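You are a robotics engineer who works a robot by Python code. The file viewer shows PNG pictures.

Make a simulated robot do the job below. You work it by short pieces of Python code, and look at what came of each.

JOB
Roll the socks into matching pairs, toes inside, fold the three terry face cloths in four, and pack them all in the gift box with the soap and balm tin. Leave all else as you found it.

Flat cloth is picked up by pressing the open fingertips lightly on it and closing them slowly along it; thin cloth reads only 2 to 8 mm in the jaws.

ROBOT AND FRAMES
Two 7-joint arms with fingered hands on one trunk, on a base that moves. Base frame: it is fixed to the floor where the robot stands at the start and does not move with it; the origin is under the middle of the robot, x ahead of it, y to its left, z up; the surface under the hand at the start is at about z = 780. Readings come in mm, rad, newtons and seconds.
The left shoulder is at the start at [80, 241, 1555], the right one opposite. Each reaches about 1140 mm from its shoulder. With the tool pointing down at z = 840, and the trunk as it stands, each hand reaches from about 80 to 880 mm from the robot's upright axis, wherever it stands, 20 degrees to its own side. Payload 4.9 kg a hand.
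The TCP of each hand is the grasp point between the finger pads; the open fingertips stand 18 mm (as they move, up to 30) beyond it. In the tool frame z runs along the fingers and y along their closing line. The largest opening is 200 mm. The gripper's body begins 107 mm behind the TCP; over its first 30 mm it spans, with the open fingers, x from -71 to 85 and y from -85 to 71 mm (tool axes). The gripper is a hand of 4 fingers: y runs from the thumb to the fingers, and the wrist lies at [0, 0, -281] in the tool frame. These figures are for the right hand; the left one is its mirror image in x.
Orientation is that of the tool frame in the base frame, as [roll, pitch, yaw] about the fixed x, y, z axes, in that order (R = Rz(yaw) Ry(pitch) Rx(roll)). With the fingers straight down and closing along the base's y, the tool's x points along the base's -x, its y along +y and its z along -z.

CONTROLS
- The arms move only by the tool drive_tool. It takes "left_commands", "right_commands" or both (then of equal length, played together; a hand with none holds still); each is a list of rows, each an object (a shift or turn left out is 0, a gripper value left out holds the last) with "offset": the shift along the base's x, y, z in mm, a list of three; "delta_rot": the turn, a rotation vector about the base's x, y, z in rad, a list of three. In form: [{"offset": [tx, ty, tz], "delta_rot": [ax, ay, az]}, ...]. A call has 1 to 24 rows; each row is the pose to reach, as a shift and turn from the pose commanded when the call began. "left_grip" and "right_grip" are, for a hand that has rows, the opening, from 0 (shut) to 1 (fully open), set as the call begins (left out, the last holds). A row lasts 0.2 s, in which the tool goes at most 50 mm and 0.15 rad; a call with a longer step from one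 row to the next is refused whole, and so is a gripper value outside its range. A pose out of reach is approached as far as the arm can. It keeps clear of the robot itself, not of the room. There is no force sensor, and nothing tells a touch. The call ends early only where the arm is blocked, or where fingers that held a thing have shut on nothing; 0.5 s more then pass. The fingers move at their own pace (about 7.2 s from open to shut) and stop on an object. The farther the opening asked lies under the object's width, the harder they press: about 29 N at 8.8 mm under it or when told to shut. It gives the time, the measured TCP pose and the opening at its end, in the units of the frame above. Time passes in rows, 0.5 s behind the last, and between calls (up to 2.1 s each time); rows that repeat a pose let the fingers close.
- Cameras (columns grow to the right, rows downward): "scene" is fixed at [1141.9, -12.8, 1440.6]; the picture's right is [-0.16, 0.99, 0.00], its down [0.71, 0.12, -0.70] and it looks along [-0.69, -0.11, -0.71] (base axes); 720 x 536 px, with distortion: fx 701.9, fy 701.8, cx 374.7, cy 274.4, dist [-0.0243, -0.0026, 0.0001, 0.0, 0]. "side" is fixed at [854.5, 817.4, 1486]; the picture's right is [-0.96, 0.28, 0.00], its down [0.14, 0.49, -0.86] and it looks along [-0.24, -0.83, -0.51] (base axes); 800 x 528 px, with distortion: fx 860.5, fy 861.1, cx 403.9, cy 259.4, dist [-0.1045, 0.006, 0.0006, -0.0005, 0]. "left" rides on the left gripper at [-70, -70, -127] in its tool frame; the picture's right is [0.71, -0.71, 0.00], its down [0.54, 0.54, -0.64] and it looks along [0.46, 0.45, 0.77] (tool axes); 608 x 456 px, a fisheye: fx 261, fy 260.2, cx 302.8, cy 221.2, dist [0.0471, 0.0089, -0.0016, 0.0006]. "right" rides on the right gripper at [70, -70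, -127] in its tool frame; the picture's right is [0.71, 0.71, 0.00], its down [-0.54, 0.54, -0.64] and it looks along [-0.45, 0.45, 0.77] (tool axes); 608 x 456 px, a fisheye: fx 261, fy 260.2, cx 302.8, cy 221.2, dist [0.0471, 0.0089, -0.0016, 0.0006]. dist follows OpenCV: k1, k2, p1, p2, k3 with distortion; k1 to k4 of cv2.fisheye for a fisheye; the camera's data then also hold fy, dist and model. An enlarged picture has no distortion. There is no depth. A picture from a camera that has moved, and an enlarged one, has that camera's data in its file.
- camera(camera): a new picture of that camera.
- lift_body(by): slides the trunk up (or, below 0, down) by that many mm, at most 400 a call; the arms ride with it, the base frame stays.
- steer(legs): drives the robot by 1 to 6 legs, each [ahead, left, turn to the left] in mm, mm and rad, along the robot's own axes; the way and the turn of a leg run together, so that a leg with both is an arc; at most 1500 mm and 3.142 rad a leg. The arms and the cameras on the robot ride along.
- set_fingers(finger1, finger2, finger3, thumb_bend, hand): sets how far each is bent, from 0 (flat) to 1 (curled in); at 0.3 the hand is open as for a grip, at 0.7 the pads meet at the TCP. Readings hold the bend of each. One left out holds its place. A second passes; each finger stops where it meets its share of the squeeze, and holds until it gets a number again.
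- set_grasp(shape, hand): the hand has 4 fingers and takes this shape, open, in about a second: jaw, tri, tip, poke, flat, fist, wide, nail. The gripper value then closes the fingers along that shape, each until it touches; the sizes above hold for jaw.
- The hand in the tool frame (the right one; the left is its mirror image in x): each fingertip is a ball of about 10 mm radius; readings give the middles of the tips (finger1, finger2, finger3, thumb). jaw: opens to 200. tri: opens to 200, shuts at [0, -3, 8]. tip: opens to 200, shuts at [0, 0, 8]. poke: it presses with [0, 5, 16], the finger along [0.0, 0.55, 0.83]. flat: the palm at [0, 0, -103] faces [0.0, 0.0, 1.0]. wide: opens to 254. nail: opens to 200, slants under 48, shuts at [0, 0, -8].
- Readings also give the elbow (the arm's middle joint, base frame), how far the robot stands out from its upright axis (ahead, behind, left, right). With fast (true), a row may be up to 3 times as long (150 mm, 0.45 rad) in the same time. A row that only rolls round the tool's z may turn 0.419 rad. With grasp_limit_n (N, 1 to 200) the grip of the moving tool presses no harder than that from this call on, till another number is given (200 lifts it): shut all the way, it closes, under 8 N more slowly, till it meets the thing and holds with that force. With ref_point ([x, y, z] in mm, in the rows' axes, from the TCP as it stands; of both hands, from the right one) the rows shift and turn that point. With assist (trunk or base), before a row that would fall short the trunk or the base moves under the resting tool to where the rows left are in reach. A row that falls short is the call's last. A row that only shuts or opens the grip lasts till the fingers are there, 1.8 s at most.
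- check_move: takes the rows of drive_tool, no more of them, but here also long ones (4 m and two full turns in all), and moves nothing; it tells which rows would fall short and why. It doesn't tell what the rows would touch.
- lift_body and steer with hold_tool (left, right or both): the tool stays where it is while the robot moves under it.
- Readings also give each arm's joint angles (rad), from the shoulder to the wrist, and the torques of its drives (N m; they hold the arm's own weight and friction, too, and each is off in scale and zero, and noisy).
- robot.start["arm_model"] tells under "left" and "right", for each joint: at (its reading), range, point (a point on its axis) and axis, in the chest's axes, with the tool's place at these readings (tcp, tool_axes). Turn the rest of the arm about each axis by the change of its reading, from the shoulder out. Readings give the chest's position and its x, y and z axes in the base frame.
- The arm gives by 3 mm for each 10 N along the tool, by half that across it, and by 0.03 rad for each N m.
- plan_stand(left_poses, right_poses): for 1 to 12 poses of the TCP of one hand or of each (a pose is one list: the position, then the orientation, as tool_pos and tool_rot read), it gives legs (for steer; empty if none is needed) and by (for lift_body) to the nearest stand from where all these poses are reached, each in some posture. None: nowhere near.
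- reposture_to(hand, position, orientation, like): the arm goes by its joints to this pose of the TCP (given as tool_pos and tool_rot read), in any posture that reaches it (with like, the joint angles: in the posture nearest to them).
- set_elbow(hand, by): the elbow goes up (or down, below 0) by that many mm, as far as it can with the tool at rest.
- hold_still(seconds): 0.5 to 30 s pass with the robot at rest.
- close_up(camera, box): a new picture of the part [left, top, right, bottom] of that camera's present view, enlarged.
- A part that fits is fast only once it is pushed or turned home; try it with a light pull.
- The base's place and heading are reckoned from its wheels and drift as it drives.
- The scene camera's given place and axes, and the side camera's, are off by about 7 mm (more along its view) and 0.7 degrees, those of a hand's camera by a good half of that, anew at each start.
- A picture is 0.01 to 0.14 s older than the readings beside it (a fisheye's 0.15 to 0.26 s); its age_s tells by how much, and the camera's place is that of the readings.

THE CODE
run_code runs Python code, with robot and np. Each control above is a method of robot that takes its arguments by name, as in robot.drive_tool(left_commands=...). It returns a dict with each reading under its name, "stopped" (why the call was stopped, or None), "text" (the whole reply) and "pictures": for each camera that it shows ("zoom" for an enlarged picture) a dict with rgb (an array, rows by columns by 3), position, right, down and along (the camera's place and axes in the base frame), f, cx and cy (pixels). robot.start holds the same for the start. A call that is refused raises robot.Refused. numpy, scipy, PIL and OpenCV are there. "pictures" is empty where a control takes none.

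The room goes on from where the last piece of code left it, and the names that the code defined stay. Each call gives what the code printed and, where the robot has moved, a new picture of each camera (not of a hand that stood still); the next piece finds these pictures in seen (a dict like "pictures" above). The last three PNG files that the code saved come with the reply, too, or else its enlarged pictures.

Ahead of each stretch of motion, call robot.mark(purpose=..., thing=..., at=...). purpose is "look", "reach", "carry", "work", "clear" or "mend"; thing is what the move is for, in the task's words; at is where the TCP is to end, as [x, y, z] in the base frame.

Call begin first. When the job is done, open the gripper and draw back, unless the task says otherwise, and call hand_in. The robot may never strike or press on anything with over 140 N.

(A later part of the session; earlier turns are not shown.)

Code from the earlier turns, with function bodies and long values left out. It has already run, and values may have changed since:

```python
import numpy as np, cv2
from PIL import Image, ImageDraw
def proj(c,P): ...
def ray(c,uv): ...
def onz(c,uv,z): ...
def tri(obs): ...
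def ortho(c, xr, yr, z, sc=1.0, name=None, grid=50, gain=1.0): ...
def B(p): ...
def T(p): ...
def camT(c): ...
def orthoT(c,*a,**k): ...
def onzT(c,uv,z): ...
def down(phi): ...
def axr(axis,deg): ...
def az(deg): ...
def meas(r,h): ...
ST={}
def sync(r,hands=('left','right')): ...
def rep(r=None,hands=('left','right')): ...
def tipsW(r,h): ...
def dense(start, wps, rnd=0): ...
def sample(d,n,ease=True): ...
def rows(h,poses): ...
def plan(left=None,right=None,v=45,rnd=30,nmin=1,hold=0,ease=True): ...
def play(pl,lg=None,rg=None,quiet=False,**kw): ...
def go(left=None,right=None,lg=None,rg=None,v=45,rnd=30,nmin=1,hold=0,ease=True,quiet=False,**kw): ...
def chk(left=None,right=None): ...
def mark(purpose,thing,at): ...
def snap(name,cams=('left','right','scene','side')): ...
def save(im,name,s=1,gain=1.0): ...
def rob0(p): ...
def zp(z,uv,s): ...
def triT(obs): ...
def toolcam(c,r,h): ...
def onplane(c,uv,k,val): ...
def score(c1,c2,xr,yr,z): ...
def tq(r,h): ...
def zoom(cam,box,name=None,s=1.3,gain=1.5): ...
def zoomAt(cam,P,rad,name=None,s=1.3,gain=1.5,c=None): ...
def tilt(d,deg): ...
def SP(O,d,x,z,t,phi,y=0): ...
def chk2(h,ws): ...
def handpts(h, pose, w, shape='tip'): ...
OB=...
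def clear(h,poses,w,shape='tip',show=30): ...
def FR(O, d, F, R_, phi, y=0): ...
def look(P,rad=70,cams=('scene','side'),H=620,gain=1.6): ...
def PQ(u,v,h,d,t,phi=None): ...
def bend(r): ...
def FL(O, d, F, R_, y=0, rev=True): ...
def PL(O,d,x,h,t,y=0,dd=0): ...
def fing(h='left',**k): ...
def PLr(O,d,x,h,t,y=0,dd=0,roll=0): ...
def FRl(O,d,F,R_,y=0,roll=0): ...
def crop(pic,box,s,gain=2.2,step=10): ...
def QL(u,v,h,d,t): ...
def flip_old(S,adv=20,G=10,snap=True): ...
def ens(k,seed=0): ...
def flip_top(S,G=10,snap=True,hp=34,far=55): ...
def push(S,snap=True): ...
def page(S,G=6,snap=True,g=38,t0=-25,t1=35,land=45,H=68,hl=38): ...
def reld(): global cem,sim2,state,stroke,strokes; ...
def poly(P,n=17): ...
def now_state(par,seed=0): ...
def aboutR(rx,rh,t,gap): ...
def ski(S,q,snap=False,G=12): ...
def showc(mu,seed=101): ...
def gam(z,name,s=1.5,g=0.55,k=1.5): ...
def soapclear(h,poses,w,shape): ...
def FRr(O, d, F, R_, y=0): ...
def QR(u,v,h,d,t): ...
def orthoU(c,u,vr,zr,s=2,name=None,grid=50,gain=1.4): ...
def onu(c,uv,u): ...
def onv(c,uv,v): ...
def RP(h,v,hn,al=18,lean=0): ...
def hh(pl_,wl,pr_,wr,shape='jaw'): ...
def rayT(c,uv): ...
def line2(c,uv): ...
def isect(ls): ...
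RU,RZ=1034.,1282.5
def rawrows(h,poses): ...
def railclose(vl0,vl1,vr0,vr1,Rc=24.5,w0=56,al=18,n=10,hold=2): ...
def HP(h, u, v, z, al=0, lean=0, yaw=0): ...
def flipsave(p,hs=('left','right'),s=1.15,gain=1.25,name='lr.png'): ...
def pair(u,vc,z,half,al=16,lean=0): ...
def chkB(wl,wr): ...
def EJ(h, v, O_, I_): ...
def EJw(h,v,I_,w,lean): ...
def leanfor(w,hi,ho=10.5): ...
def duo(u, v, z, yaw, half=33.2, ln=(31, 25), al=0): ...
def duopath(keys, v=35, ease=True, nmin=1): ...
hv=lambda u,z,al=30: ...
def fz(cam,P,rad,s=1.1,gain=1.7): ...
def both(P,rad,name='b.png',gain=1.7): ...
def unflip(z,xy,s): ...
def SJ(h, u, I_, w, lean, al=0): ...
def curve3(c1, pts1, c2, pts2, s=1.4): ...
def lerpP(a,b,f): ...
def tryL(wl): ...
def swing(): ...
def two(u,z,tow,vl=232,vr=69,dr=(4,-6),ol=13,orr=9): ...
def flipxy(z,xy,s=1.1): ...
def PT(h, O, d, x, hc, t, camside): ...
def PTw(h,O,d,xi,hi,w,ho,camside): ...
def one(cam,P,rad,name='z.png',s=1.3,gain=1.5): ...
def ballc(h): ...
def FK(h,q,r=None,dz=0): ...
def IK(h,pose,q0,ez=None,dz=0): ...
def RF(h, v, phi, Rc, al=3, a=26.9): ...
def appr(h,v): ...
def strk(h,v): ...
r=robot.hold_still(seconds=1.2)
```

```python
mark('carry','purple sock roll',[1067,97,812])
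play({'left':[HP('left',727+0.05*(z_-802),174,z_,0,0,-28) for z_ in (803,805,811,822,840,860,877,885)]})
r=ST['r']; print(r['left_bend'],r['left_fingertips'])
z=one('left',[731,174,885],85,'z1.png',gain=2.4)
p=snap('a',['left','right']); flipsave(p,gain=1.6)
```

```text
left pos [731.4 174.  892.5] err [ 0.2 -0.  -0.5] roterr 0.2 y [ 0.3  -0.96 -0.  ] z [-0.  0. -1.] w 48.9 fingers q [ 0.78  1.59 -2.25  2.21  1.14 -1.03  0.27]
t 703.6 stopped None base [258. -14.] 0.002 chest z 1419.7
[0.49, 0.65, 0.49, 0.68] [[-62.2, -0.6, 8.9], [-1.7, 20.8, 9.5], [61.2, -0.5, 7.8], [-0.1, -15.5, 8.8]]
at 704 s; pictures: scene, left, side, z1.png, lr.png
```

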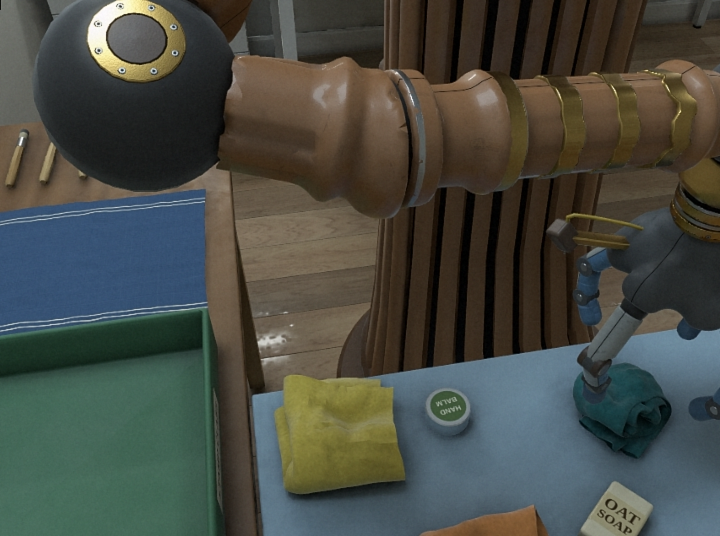

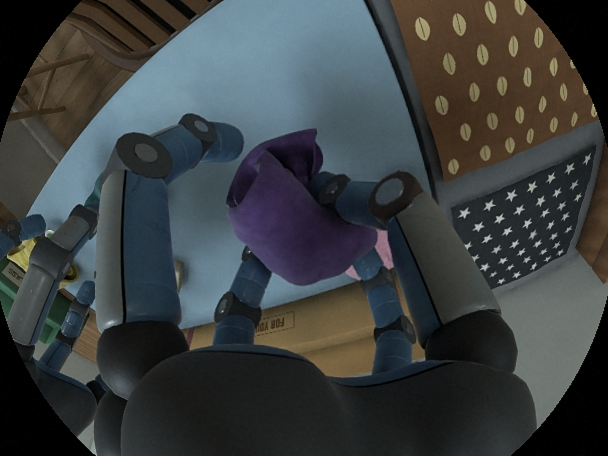

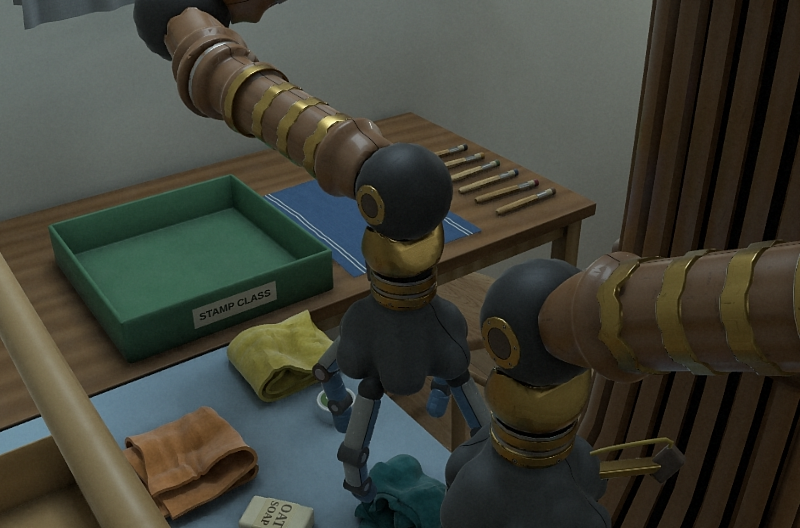

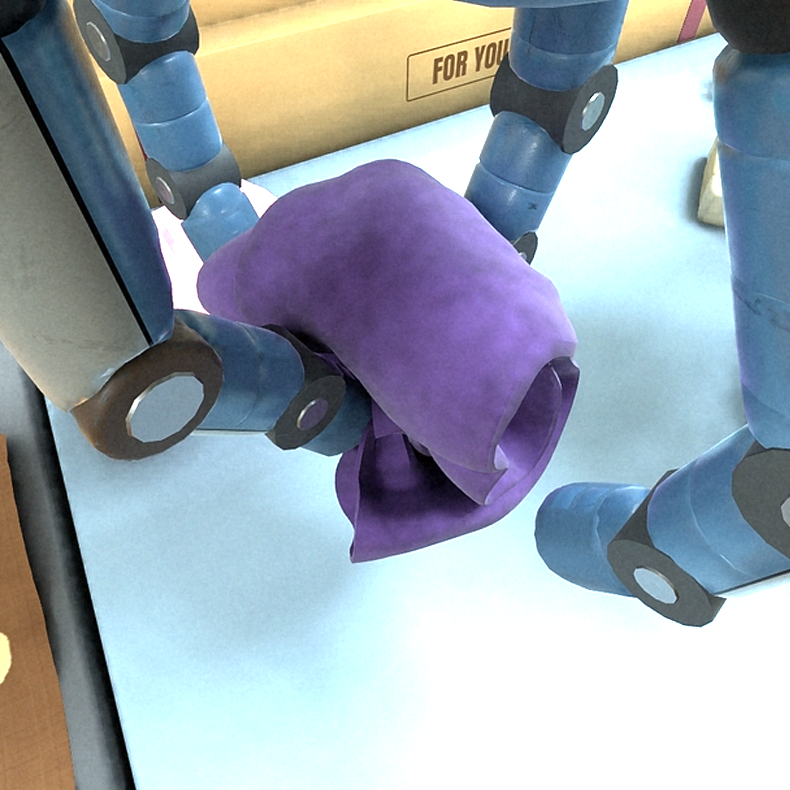

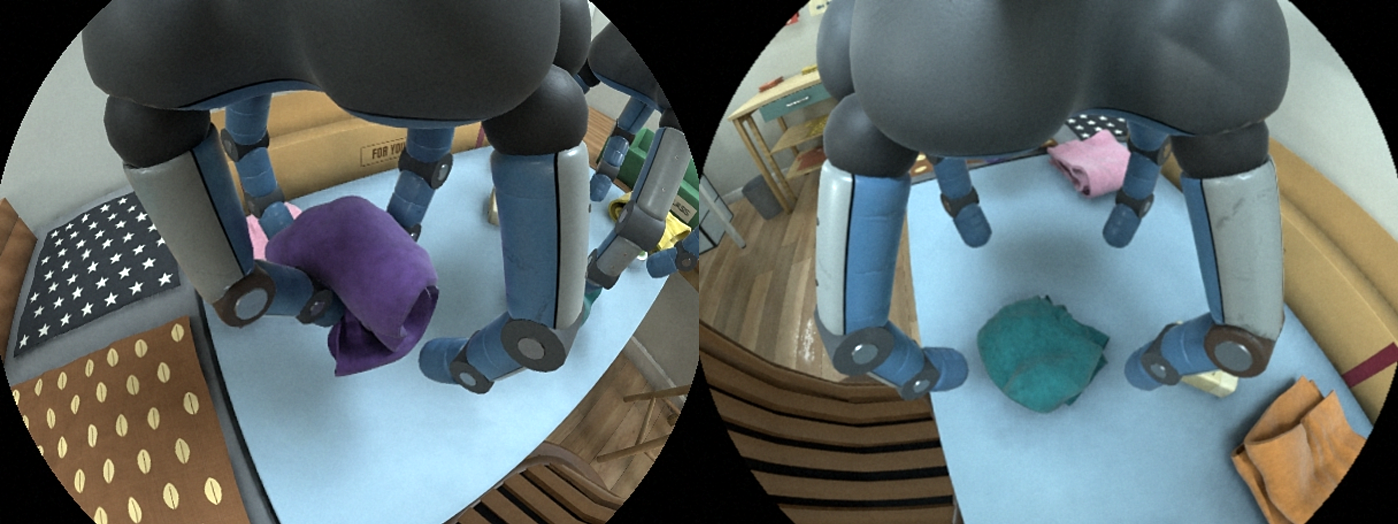

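```python
def armclear(h,poses,show=True):
    q=np.array(ST['r'][h+'_joint angles']); m=(1e9,None); emax=0
    for i,ps in enumerate(poses):
        for k in range(2): q,e,el=IK(h,ps,q)
        emax=max(emax,e); J=FK(h,q)[2]
        pts=np.array([J[5]+(J[3]-J[5])*f for f in np.linspace(0,1,12)]+[J[5]+(ps[0]-J[5])*f for f in np.linspace(0,0.5,6)])
        dd=np.hypot(pts[:,0]-RU,pts[:,2]-RZ)-10-55; dw=(1188-pts[:,0]-55)
        c=min(dd.min(),dw.min())
        if c<m[0]: m=(round(float(c),1),i)
    if show: print(h,'arm-rail/wall',m,'ik',emax,q.round(2))
    return m[0]
def LP_(h,u,v,z,al,yaw):
    # yawed about own axis first, then wrist leaned toward the robot
    R0=HP(h,0,0,0,0,0,yaw)[1]; R1=tilt(180,al)*R0
    return (np.array([u,v,z],float)-8*R1.apply([0,0,1]),R1)
wl=[LP_('left',850,150,905,6,-31),LP_('left',990,112,908,10,-34),LP_('left',1055,100,900,8,-35)]
pl=plan(wl,None,v=40); clear('left',pl['left'],104,'jaw'); armclear('left',pl['left'][::2]+[wl[-1],LP_('left',1067,100,870,1,-35),LP_('left',1067,100,805,0,-35)]); chk2('left',pl['left'])
```

```text
clear {'boxF': (21.1, 8, 2), 'rod': (21.0, 9, 4)}
left arm-rail/wall (25.4, 5) ik 0 [ 0.26  1.31 -1.99  0.91  1.61 -1.08 -0.7 ]
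left ['every row is in reach']
at 704 s; pictures: scene, side
```

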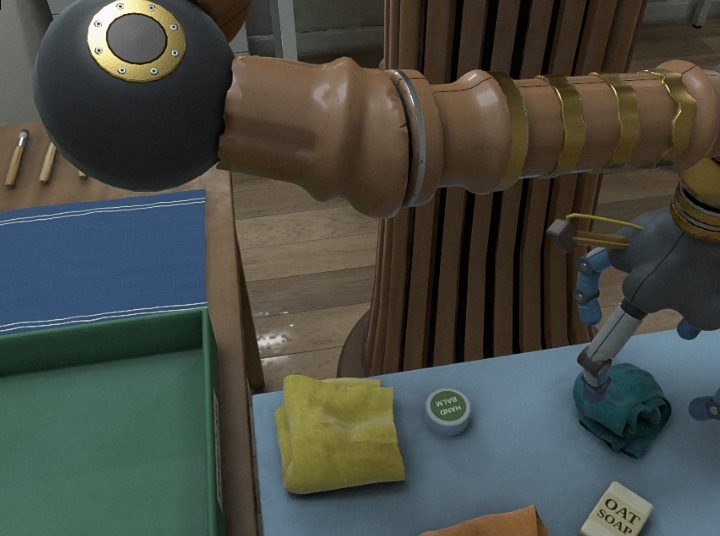

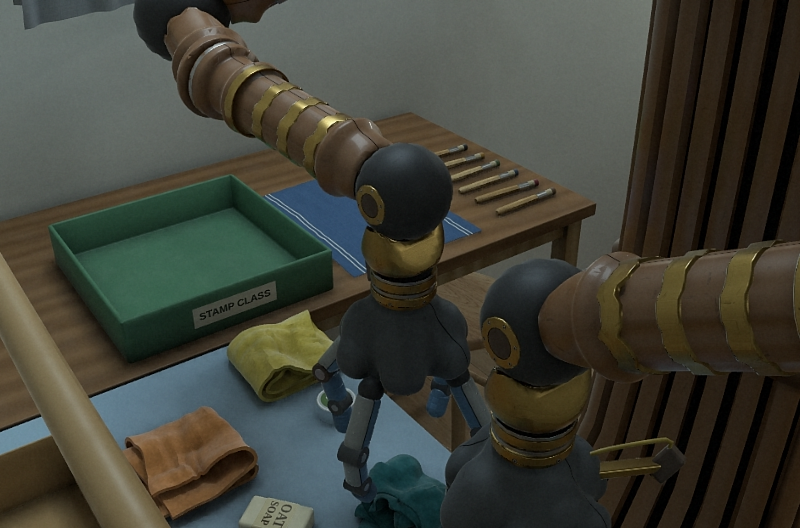

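```python
play(pl)
p=snap('a',['left','right']); flipsave(p,gain=1.5)
a=orthoT(p['left'],(930,1220),(-100,320),862,2.5,None,25,1.5); b=orthoT(p['left'],(930,1220),(-100,320),784,2.5,None,25,1.5)
Image.fromarray(np.concatenate([a,b],0)).save('o.png')
```

```text
left pos [1054.3   99.8  906.6] err [ 0.4 -0.2 -1.3] roterr 0.3 y [ 0.17 -0.99  0.02] z [ 0.14  0.   -0.99] w 48.9 fingers q [ 0.42  1.52 -2.05  1.36  1.48 -1.01 -0.39]
t 706.2 stopped None base [258. -14.] 0.002 chest z 1420.7
at 706 s; pictures: scene, left, side, lr.png, o.png
```

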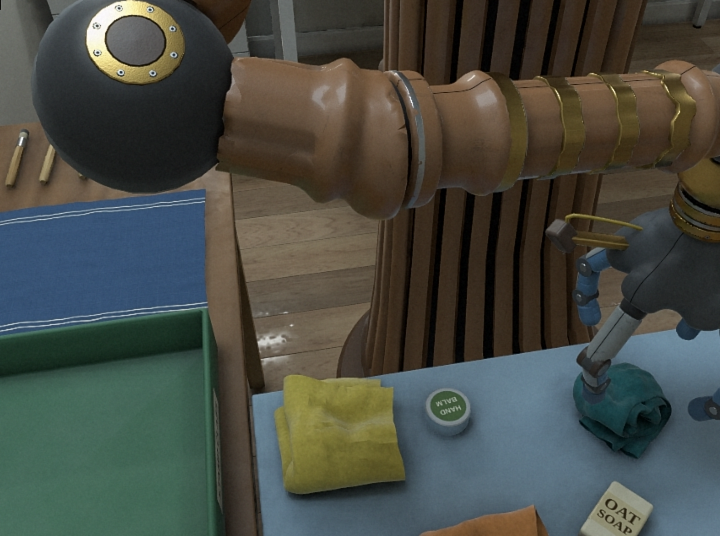

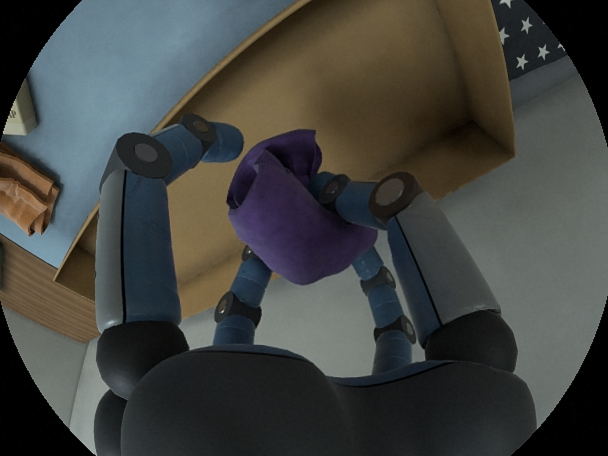

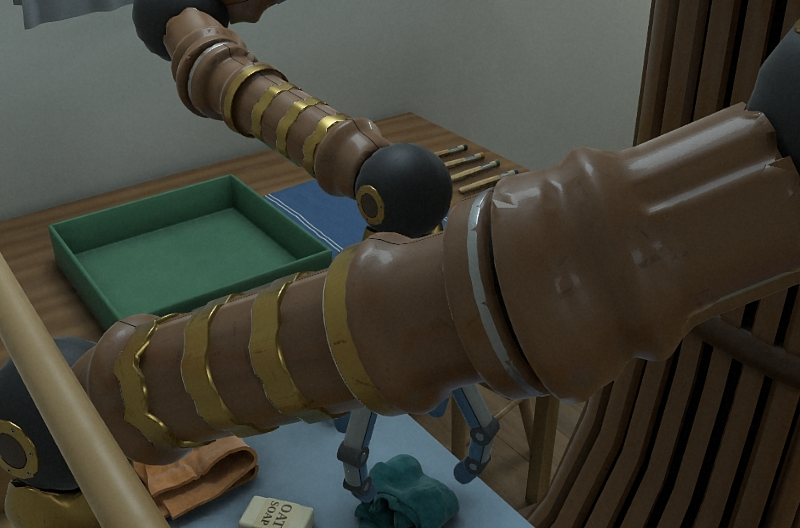

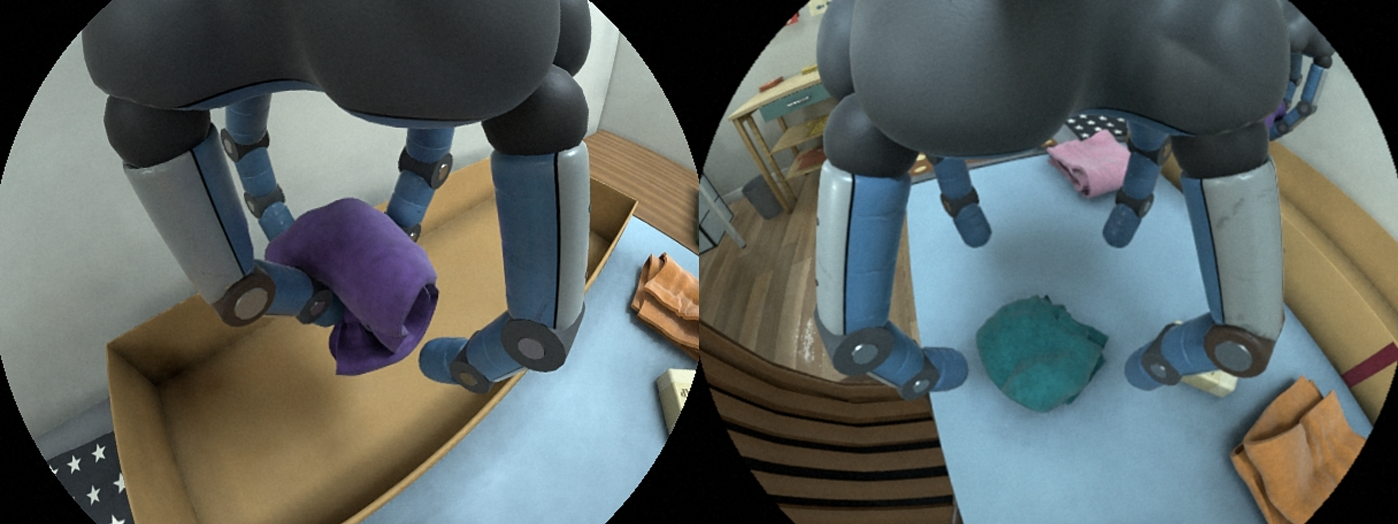

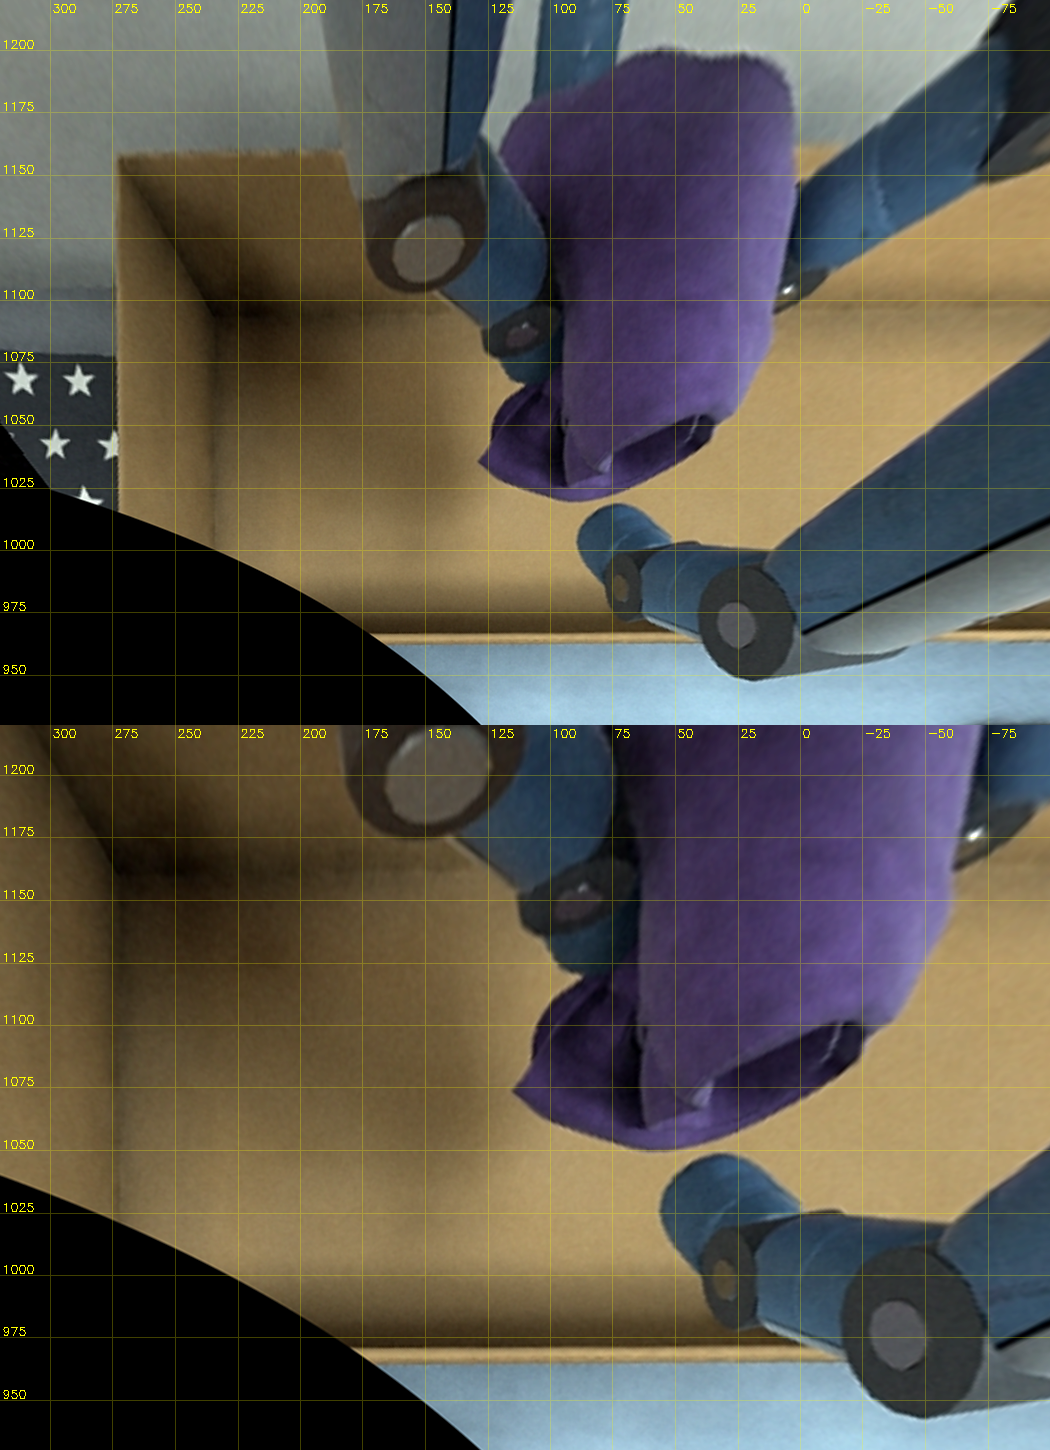

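```python
OB['boxF']=([963,-288,780],[967,278,862]); OB['boxB']=([1160,-288,780],[1200,278,862]); OB['boxL']=([963,272,780],[1170,278,862]); OB.pop('purple',None)
wl=[LP_('left',1064,99,868,1,-34),LP_('left',1064,99,835,0,-33),LP_('left',1064,99,808.5,0,-33)]
pl=plan(wl,None,v=16); clear('left',pl['left'],104,'jaw')
play(pl)
z=one('left',[1064,99,810],85,'z1.png',gain=2.6)
```

```text
clear {'boxF': (7.5, 7, 2), 'boxB': (6.5, 7, 0), 'rod': (26.1, 0, 4), 'table': (18.0, 7, 0)}
left pos [1064.7   98.7  815. ] err [ 0.7 -0.3 -1.5] roterr 0.5 y [ 0.2  -0.98 -0.01] z [ 0.    0.01 -1.  ] w 48.9 fingers q [ 0.28  1.34 -2.02  0.98  1.61 -1.06 -0.62]
t 708.9 stopped None base [258. -14.] 0.002 chest z 1419.4
at 709 s; pictures: scene, left, side, z1.png
```

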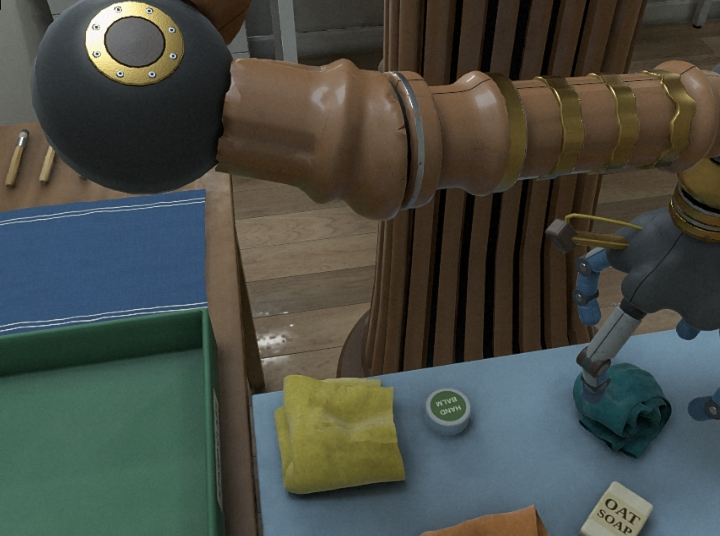

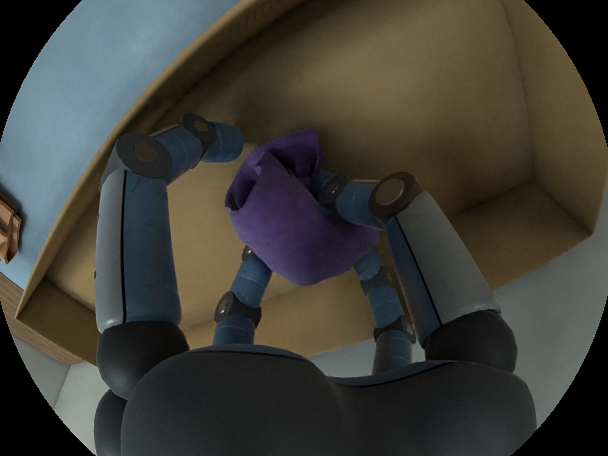

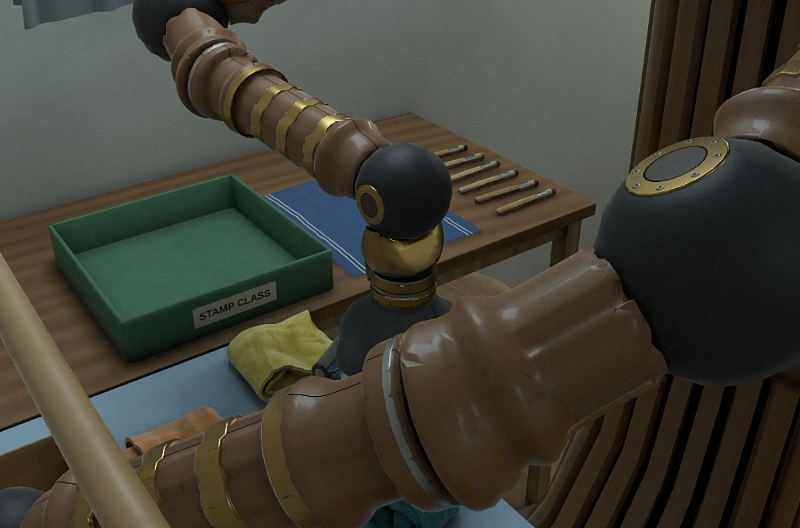

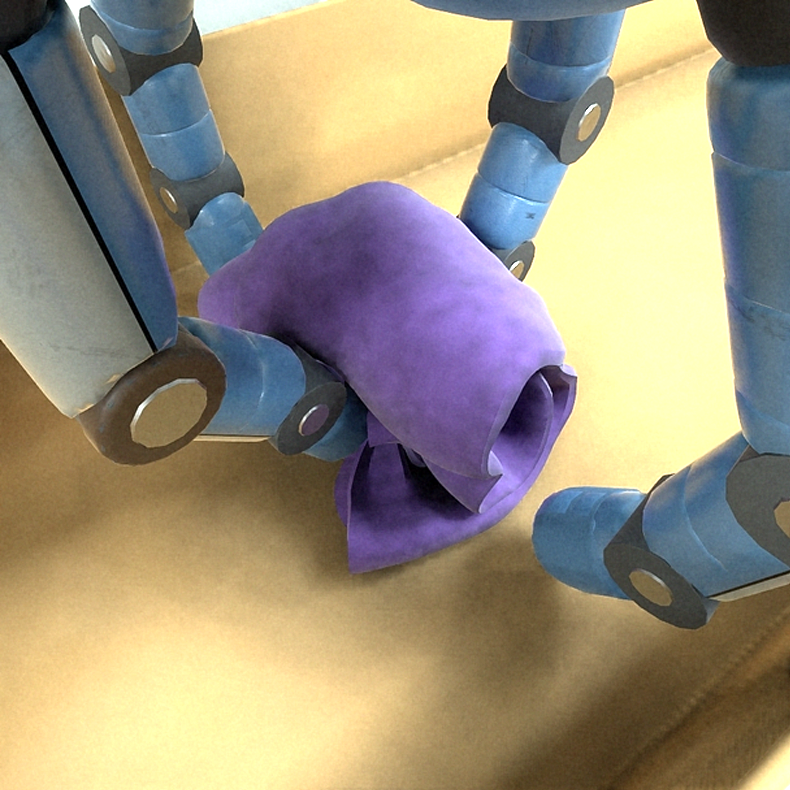

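```python
mark('clear','purple sock roll',[1050,110,908])
zs=[807,806,805,805,805,805,805,805,805,805,805,806,810,820,836,856]
play({'left':[LP_('left',1064,99,z_,0,-33) for z_ in zs]+[LP_('left',1063,100,878,2,-33),LP_('left',1058,102,895,5,-33),LP_('left',1052,104,902,7,-33)]},lg=0.5,grasp_limit_n=10)
z=one('left',[1064,99,805],80,'z1.png',gain=2.6)
p=snap('a',['left']); orthoT(p['left'],(980,1150),(15,185),808,4,'o.png',25,2.6);
```

```text
left pos [1051.4  104.2  908.7] err [ 0.4  0.2 -1.2] roterr 0.3 y [ 0.21 -0.98  0.02] z [ 0.12  0.   -0.99] w 100.0 jaw q [ 0.42  1.52 -2.05  1.36  1.51 -1.02 -0.37]
t 713.5 stopped None base [258. -14.] 0.002 chest z 1420.6
at 714 s; pictures: scene, left, side, z1.png, o.png
```

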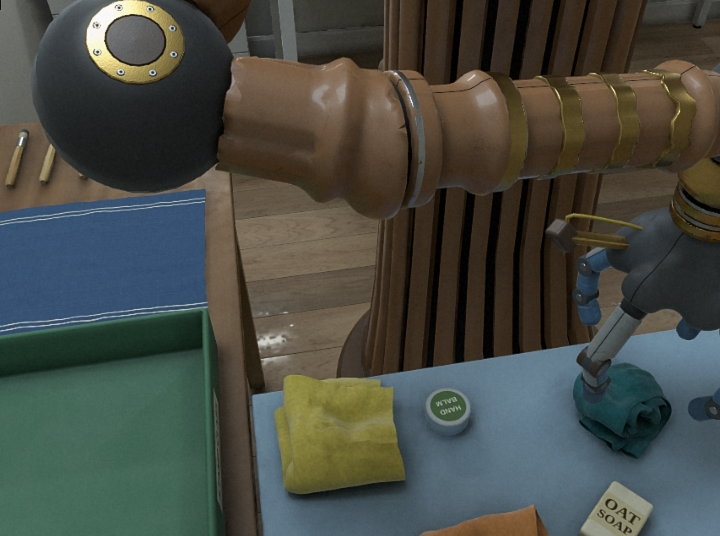

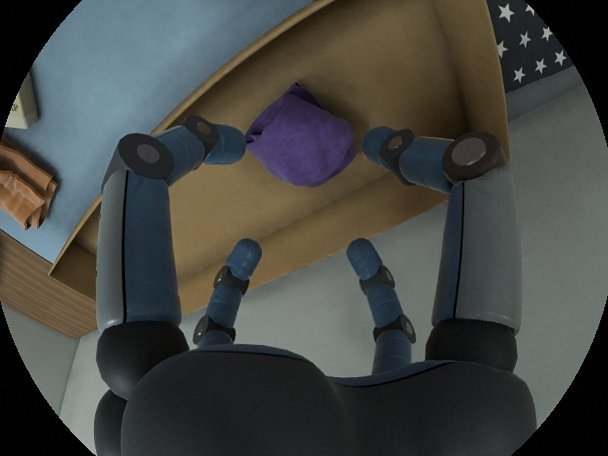

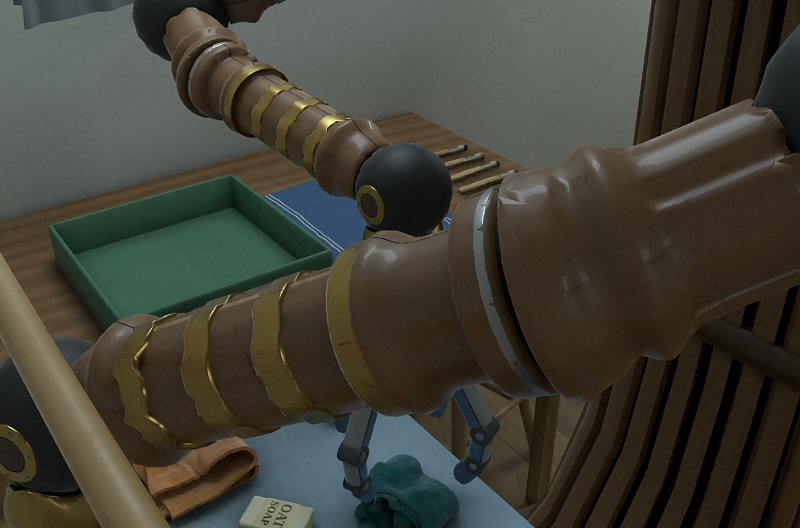

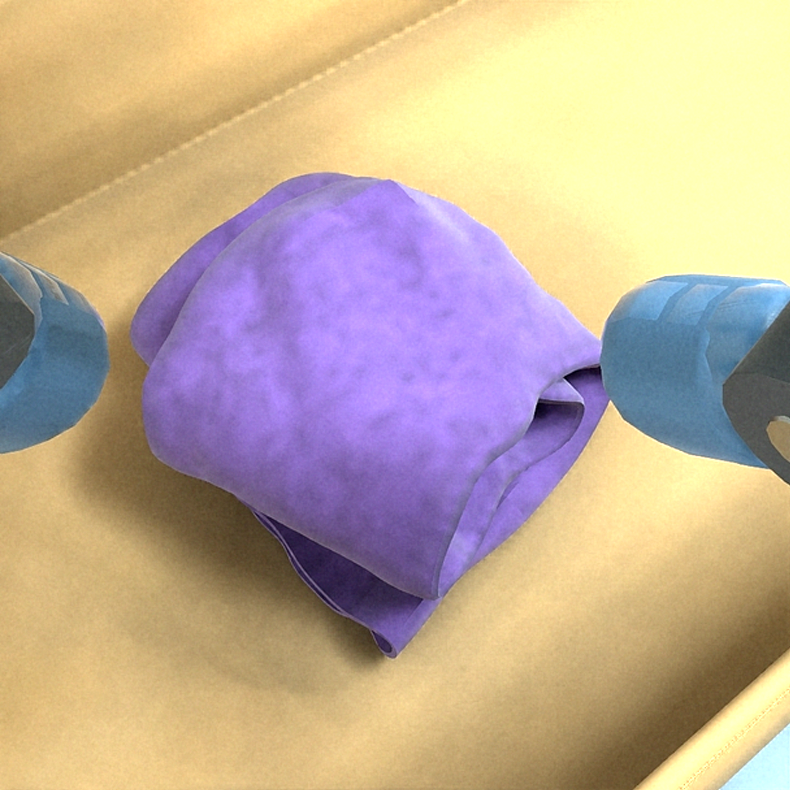

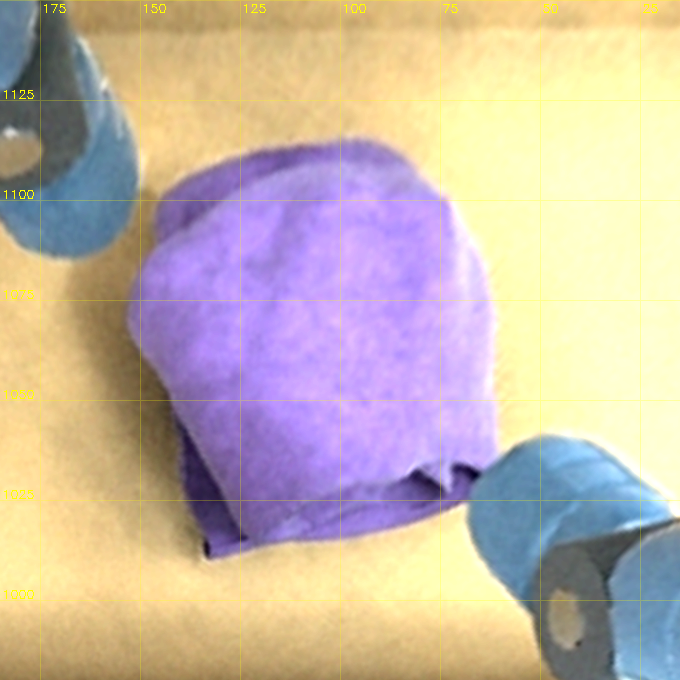

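```python
OB['purpleB']=([1013,61,780],[1115,152,834]); OB.pop('teal',None)
g=HP('right',686,-39,801.5,0,0,69)
lw=[LP_('left',980,150,915,8,-24),HP('left',869,205,910,2,0,0)]
pl=plan(lw,[g],v=28); clear('left',pl['left'],100,'jaw'); armclear('left',pl['left'][::2]); print(min(hh(a,100,b,110) for a,b in zip(pl['left'],pl['right'])))
mark('reach','teal sock roll',g[0])
play(pl,lg=0.35,rg=0.52,grasp_limit_n=7)
z=one('right',[686,-39,805],80,'z1.png',gain=2.6)
r=robot.set_fingers(finger2=0.68,thumb_bend=0.68,hand='right'); ST['r']=r; print(r['stopped'],r['right_bend'],r['right_fingertips'])
r=robot.hold_still(seconds=1.6); ST['r']=r; print(r['right_bend'],r['right_fingertips'])
z=one('right',[686,-39,805],80,'z2.png',gain=2.6)
look([686,-39,805],80,cams=('scene',),H=650,gain=2.6)
```

```text
clear {'boxF': (27.6, 0, 2), 'rod': (17.8, 0, 4)}
left arm-rail/wall (26.0, 0) ik 0 [ 0.76  1.6  -2.12  1.88  1.37 -1.03  0.36]
150.4
left pos [869.  205.7 917.5] err [ 0.3  0.7 -0.5] roterr 0.4 y [ 0.7  -0.71  0.02] z [ 0.04  0.   -1.  ] w 69.2 jaw q [ 0.77  1.62 -2.13  1.93  1.36 -1.02  0.42]
right pos [686.2 -38.6 809.1] err [ 0.2  0.4 -0.4] roterr 0.2 y [-0.41  0.91  0.  ] z [-0.  0. -1.] w 103.6 jaw q [ 0.57  1.11 -2.1   2.04  0.91 -1.36 -0.32]
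t 715.9 stopped None base [258. -14.] 0.002 chest z 1418.0
None [0.49, 0.51, 0.49, 0.56] [[62.0, 0.0, 8.2], [-0.7, 55.8, 11.7], [-62.9, -0.1, 7.7], [-0.1, -51.4, 11.9]]
[0.49, 0.53, 0.49, 0.65] [[62.0, 0.0, 8.2], [0.1, 47.4, 15.1], [-62.9, -0.1, 7.7], [0.1, -31.7, 12.2]]
at 719 s; pictures: scene, right, left, side, z1.png, z2.png, look.png
```

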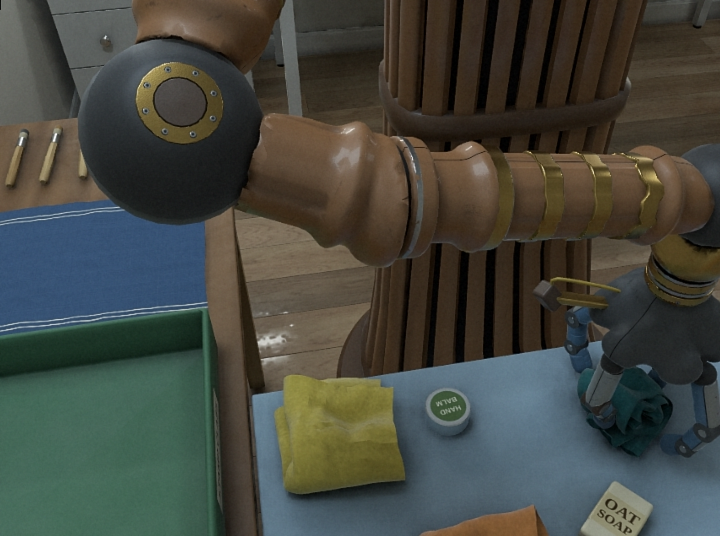

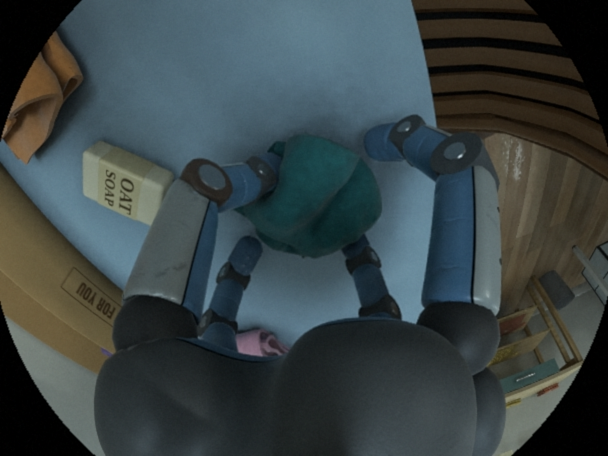

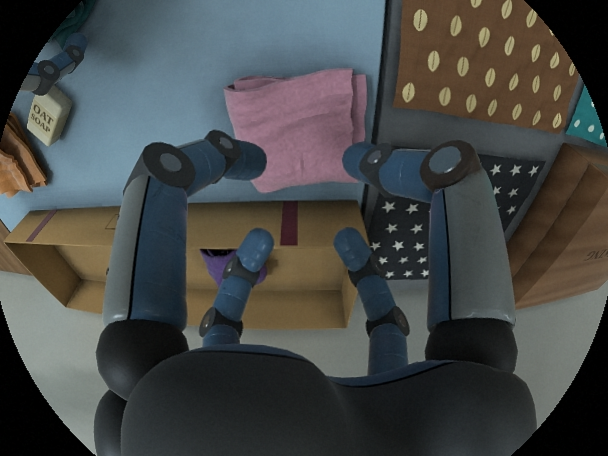

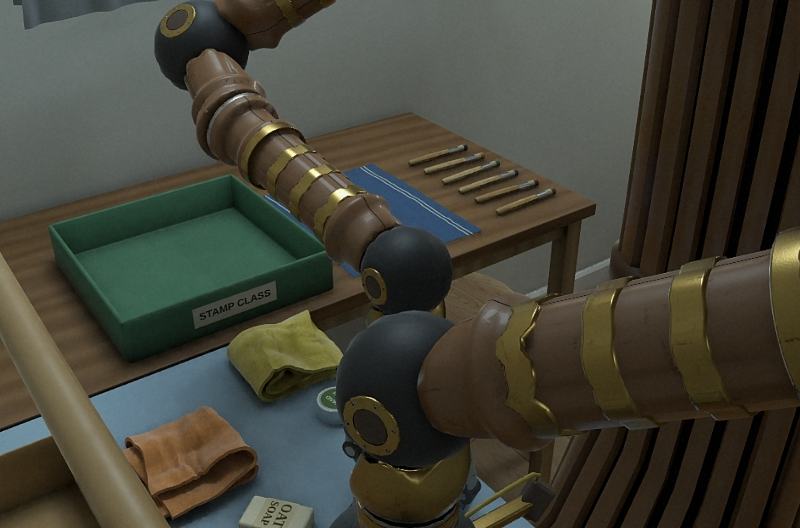

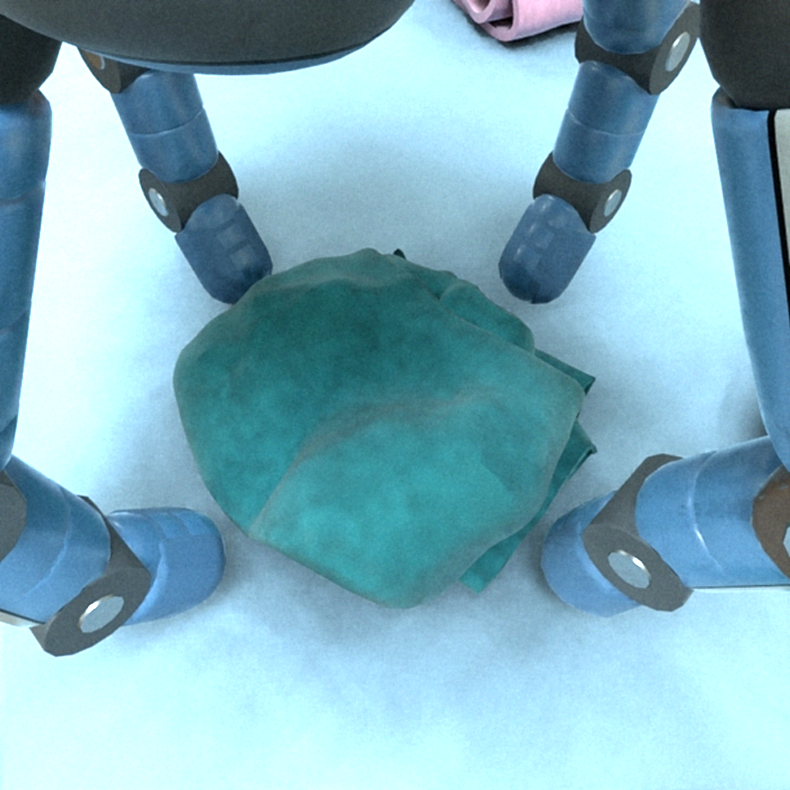

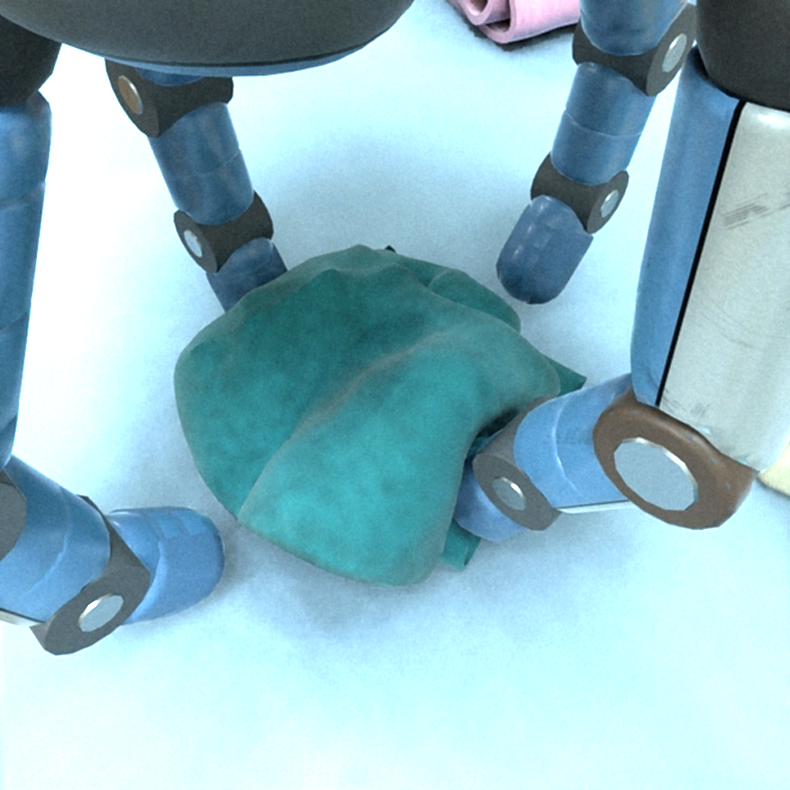

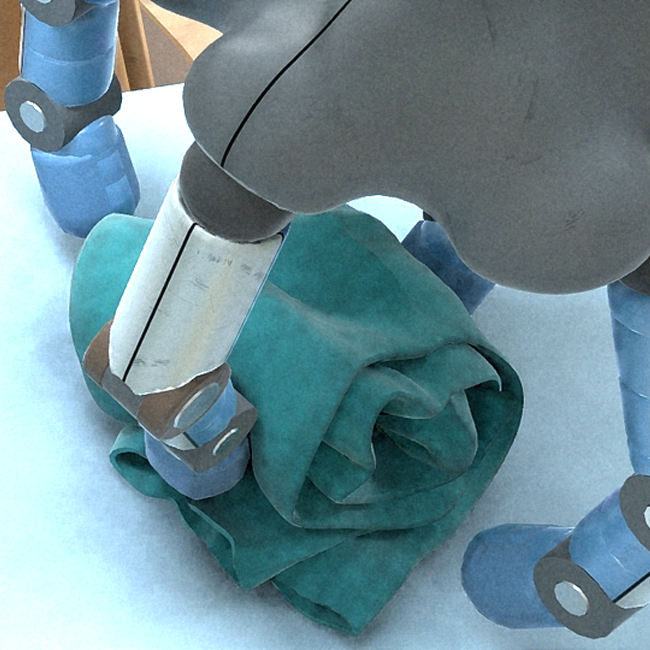

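```python
play({'right':[HP('right',686,-39,z_,0,0,69) for z_ in (800,799.5,799.5,799,798.5,798,797.5,797.5)]},quiet=True)
r=ST['r']; print(r['right_bend'],r['right_fingertips'])
z=one('right',[686,-39,805],80,'z2.png',gain=2.6)
look([686,-39,805],80,cams=('scene',),H=650,gain=2.6)
```

```text
[0.49, 0.66, 0.49, 0.68] [[62.0, 0.0, 8.2], [-0.1, 17.9, 10.0], [-62.9, -0.1, 7.7], [-0.4, -16.1, 8.4]]
at 723 s; pictures: scene, right, side, z2.png, look.png
```

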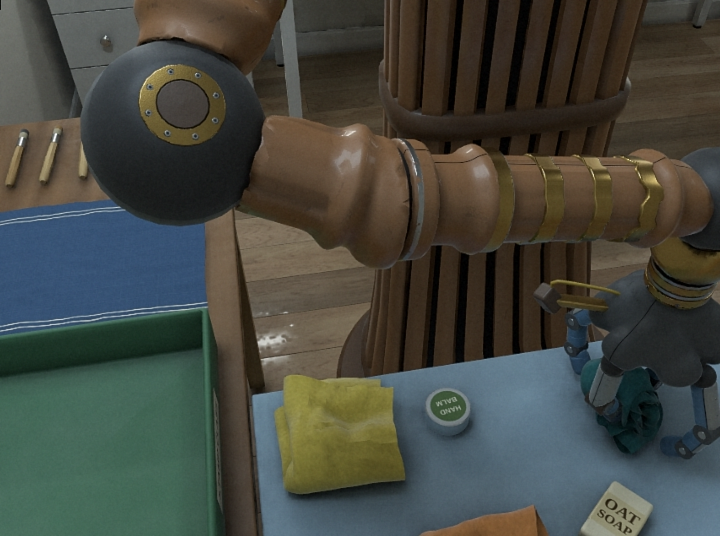

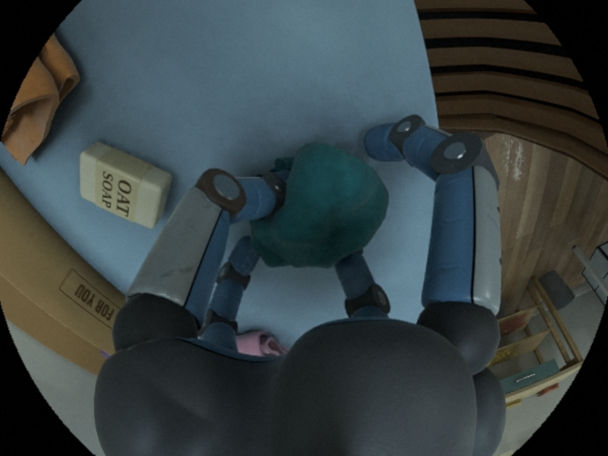

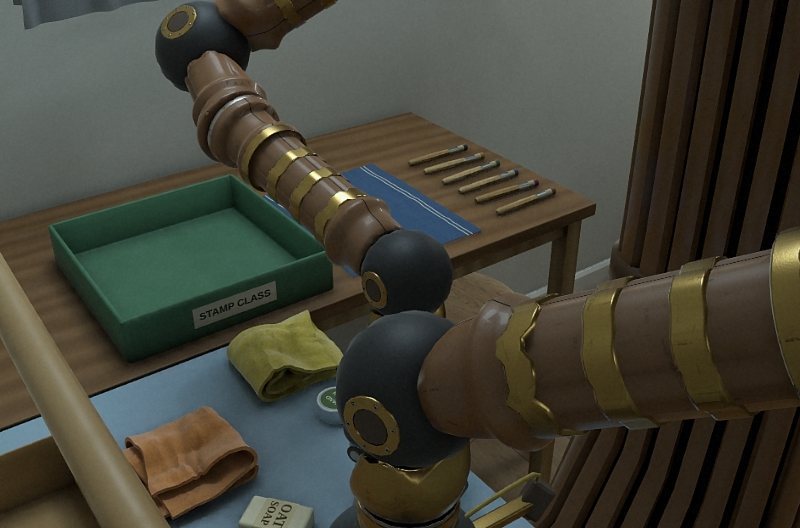

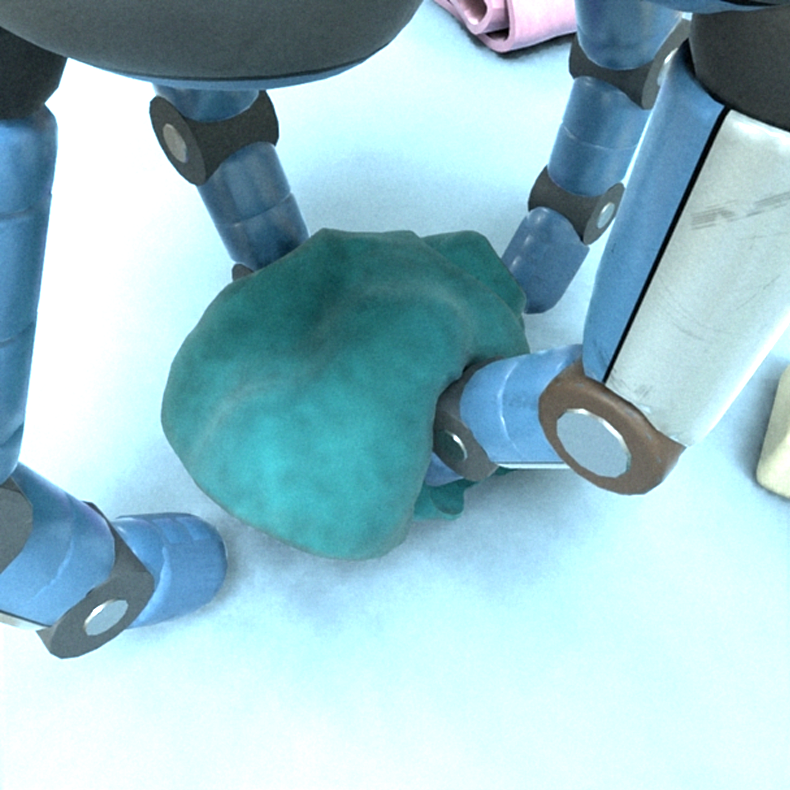

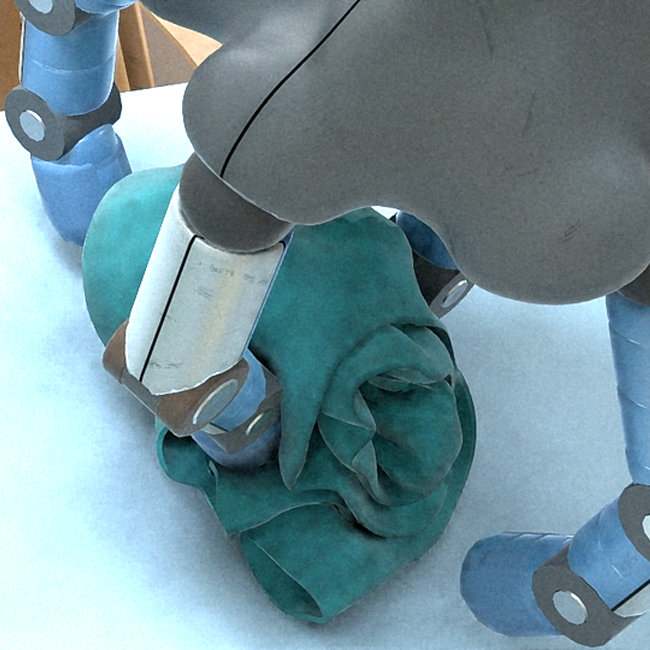

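```python
mark('carry','teal sock roll',[1064,-10,812])
play({'right':[HP('right',686+0.08*(z_-798),-39-0.1*(z_-798),z_,0,0,69) for z_ in (799,803,811,823,840,860,877,887)]})
r=ST['r']; print(r['right_bend'],r['right_fingertips'])
z=one('right',[693,-48,885],85,'z1.png',gain=2.6)
look([693,-48,870],90,H=650,gain=2.6)
z=one('left',[693,-48,870],110,'z2.png',gain=2.4)
```

```text
right pos [693.7 -47.4 894.7] err [ 0.6  0.5 -0.3] roterr 0.2 y [-0.41  0.91  0.  ] z [ 0.  0. -1.] w 48.9 fingers q [ 0.6   1.21 -1.99  2.17  1.03 -1.45 -0.3 ]
t 725.1 stopped None base [258. -14.] 0.002 chest z 1419.6
[0.49, 0.66, 0.49, 0.68] [[62.0, 0.0, 8.2], [-0.1, 17.9, 10.0], [-62.9, -0.1, 7.7], [-0.4, -16.1, 8.4]]
at 726 s; pictures: scene, right, side, z1.png, look.png, z2.png
```

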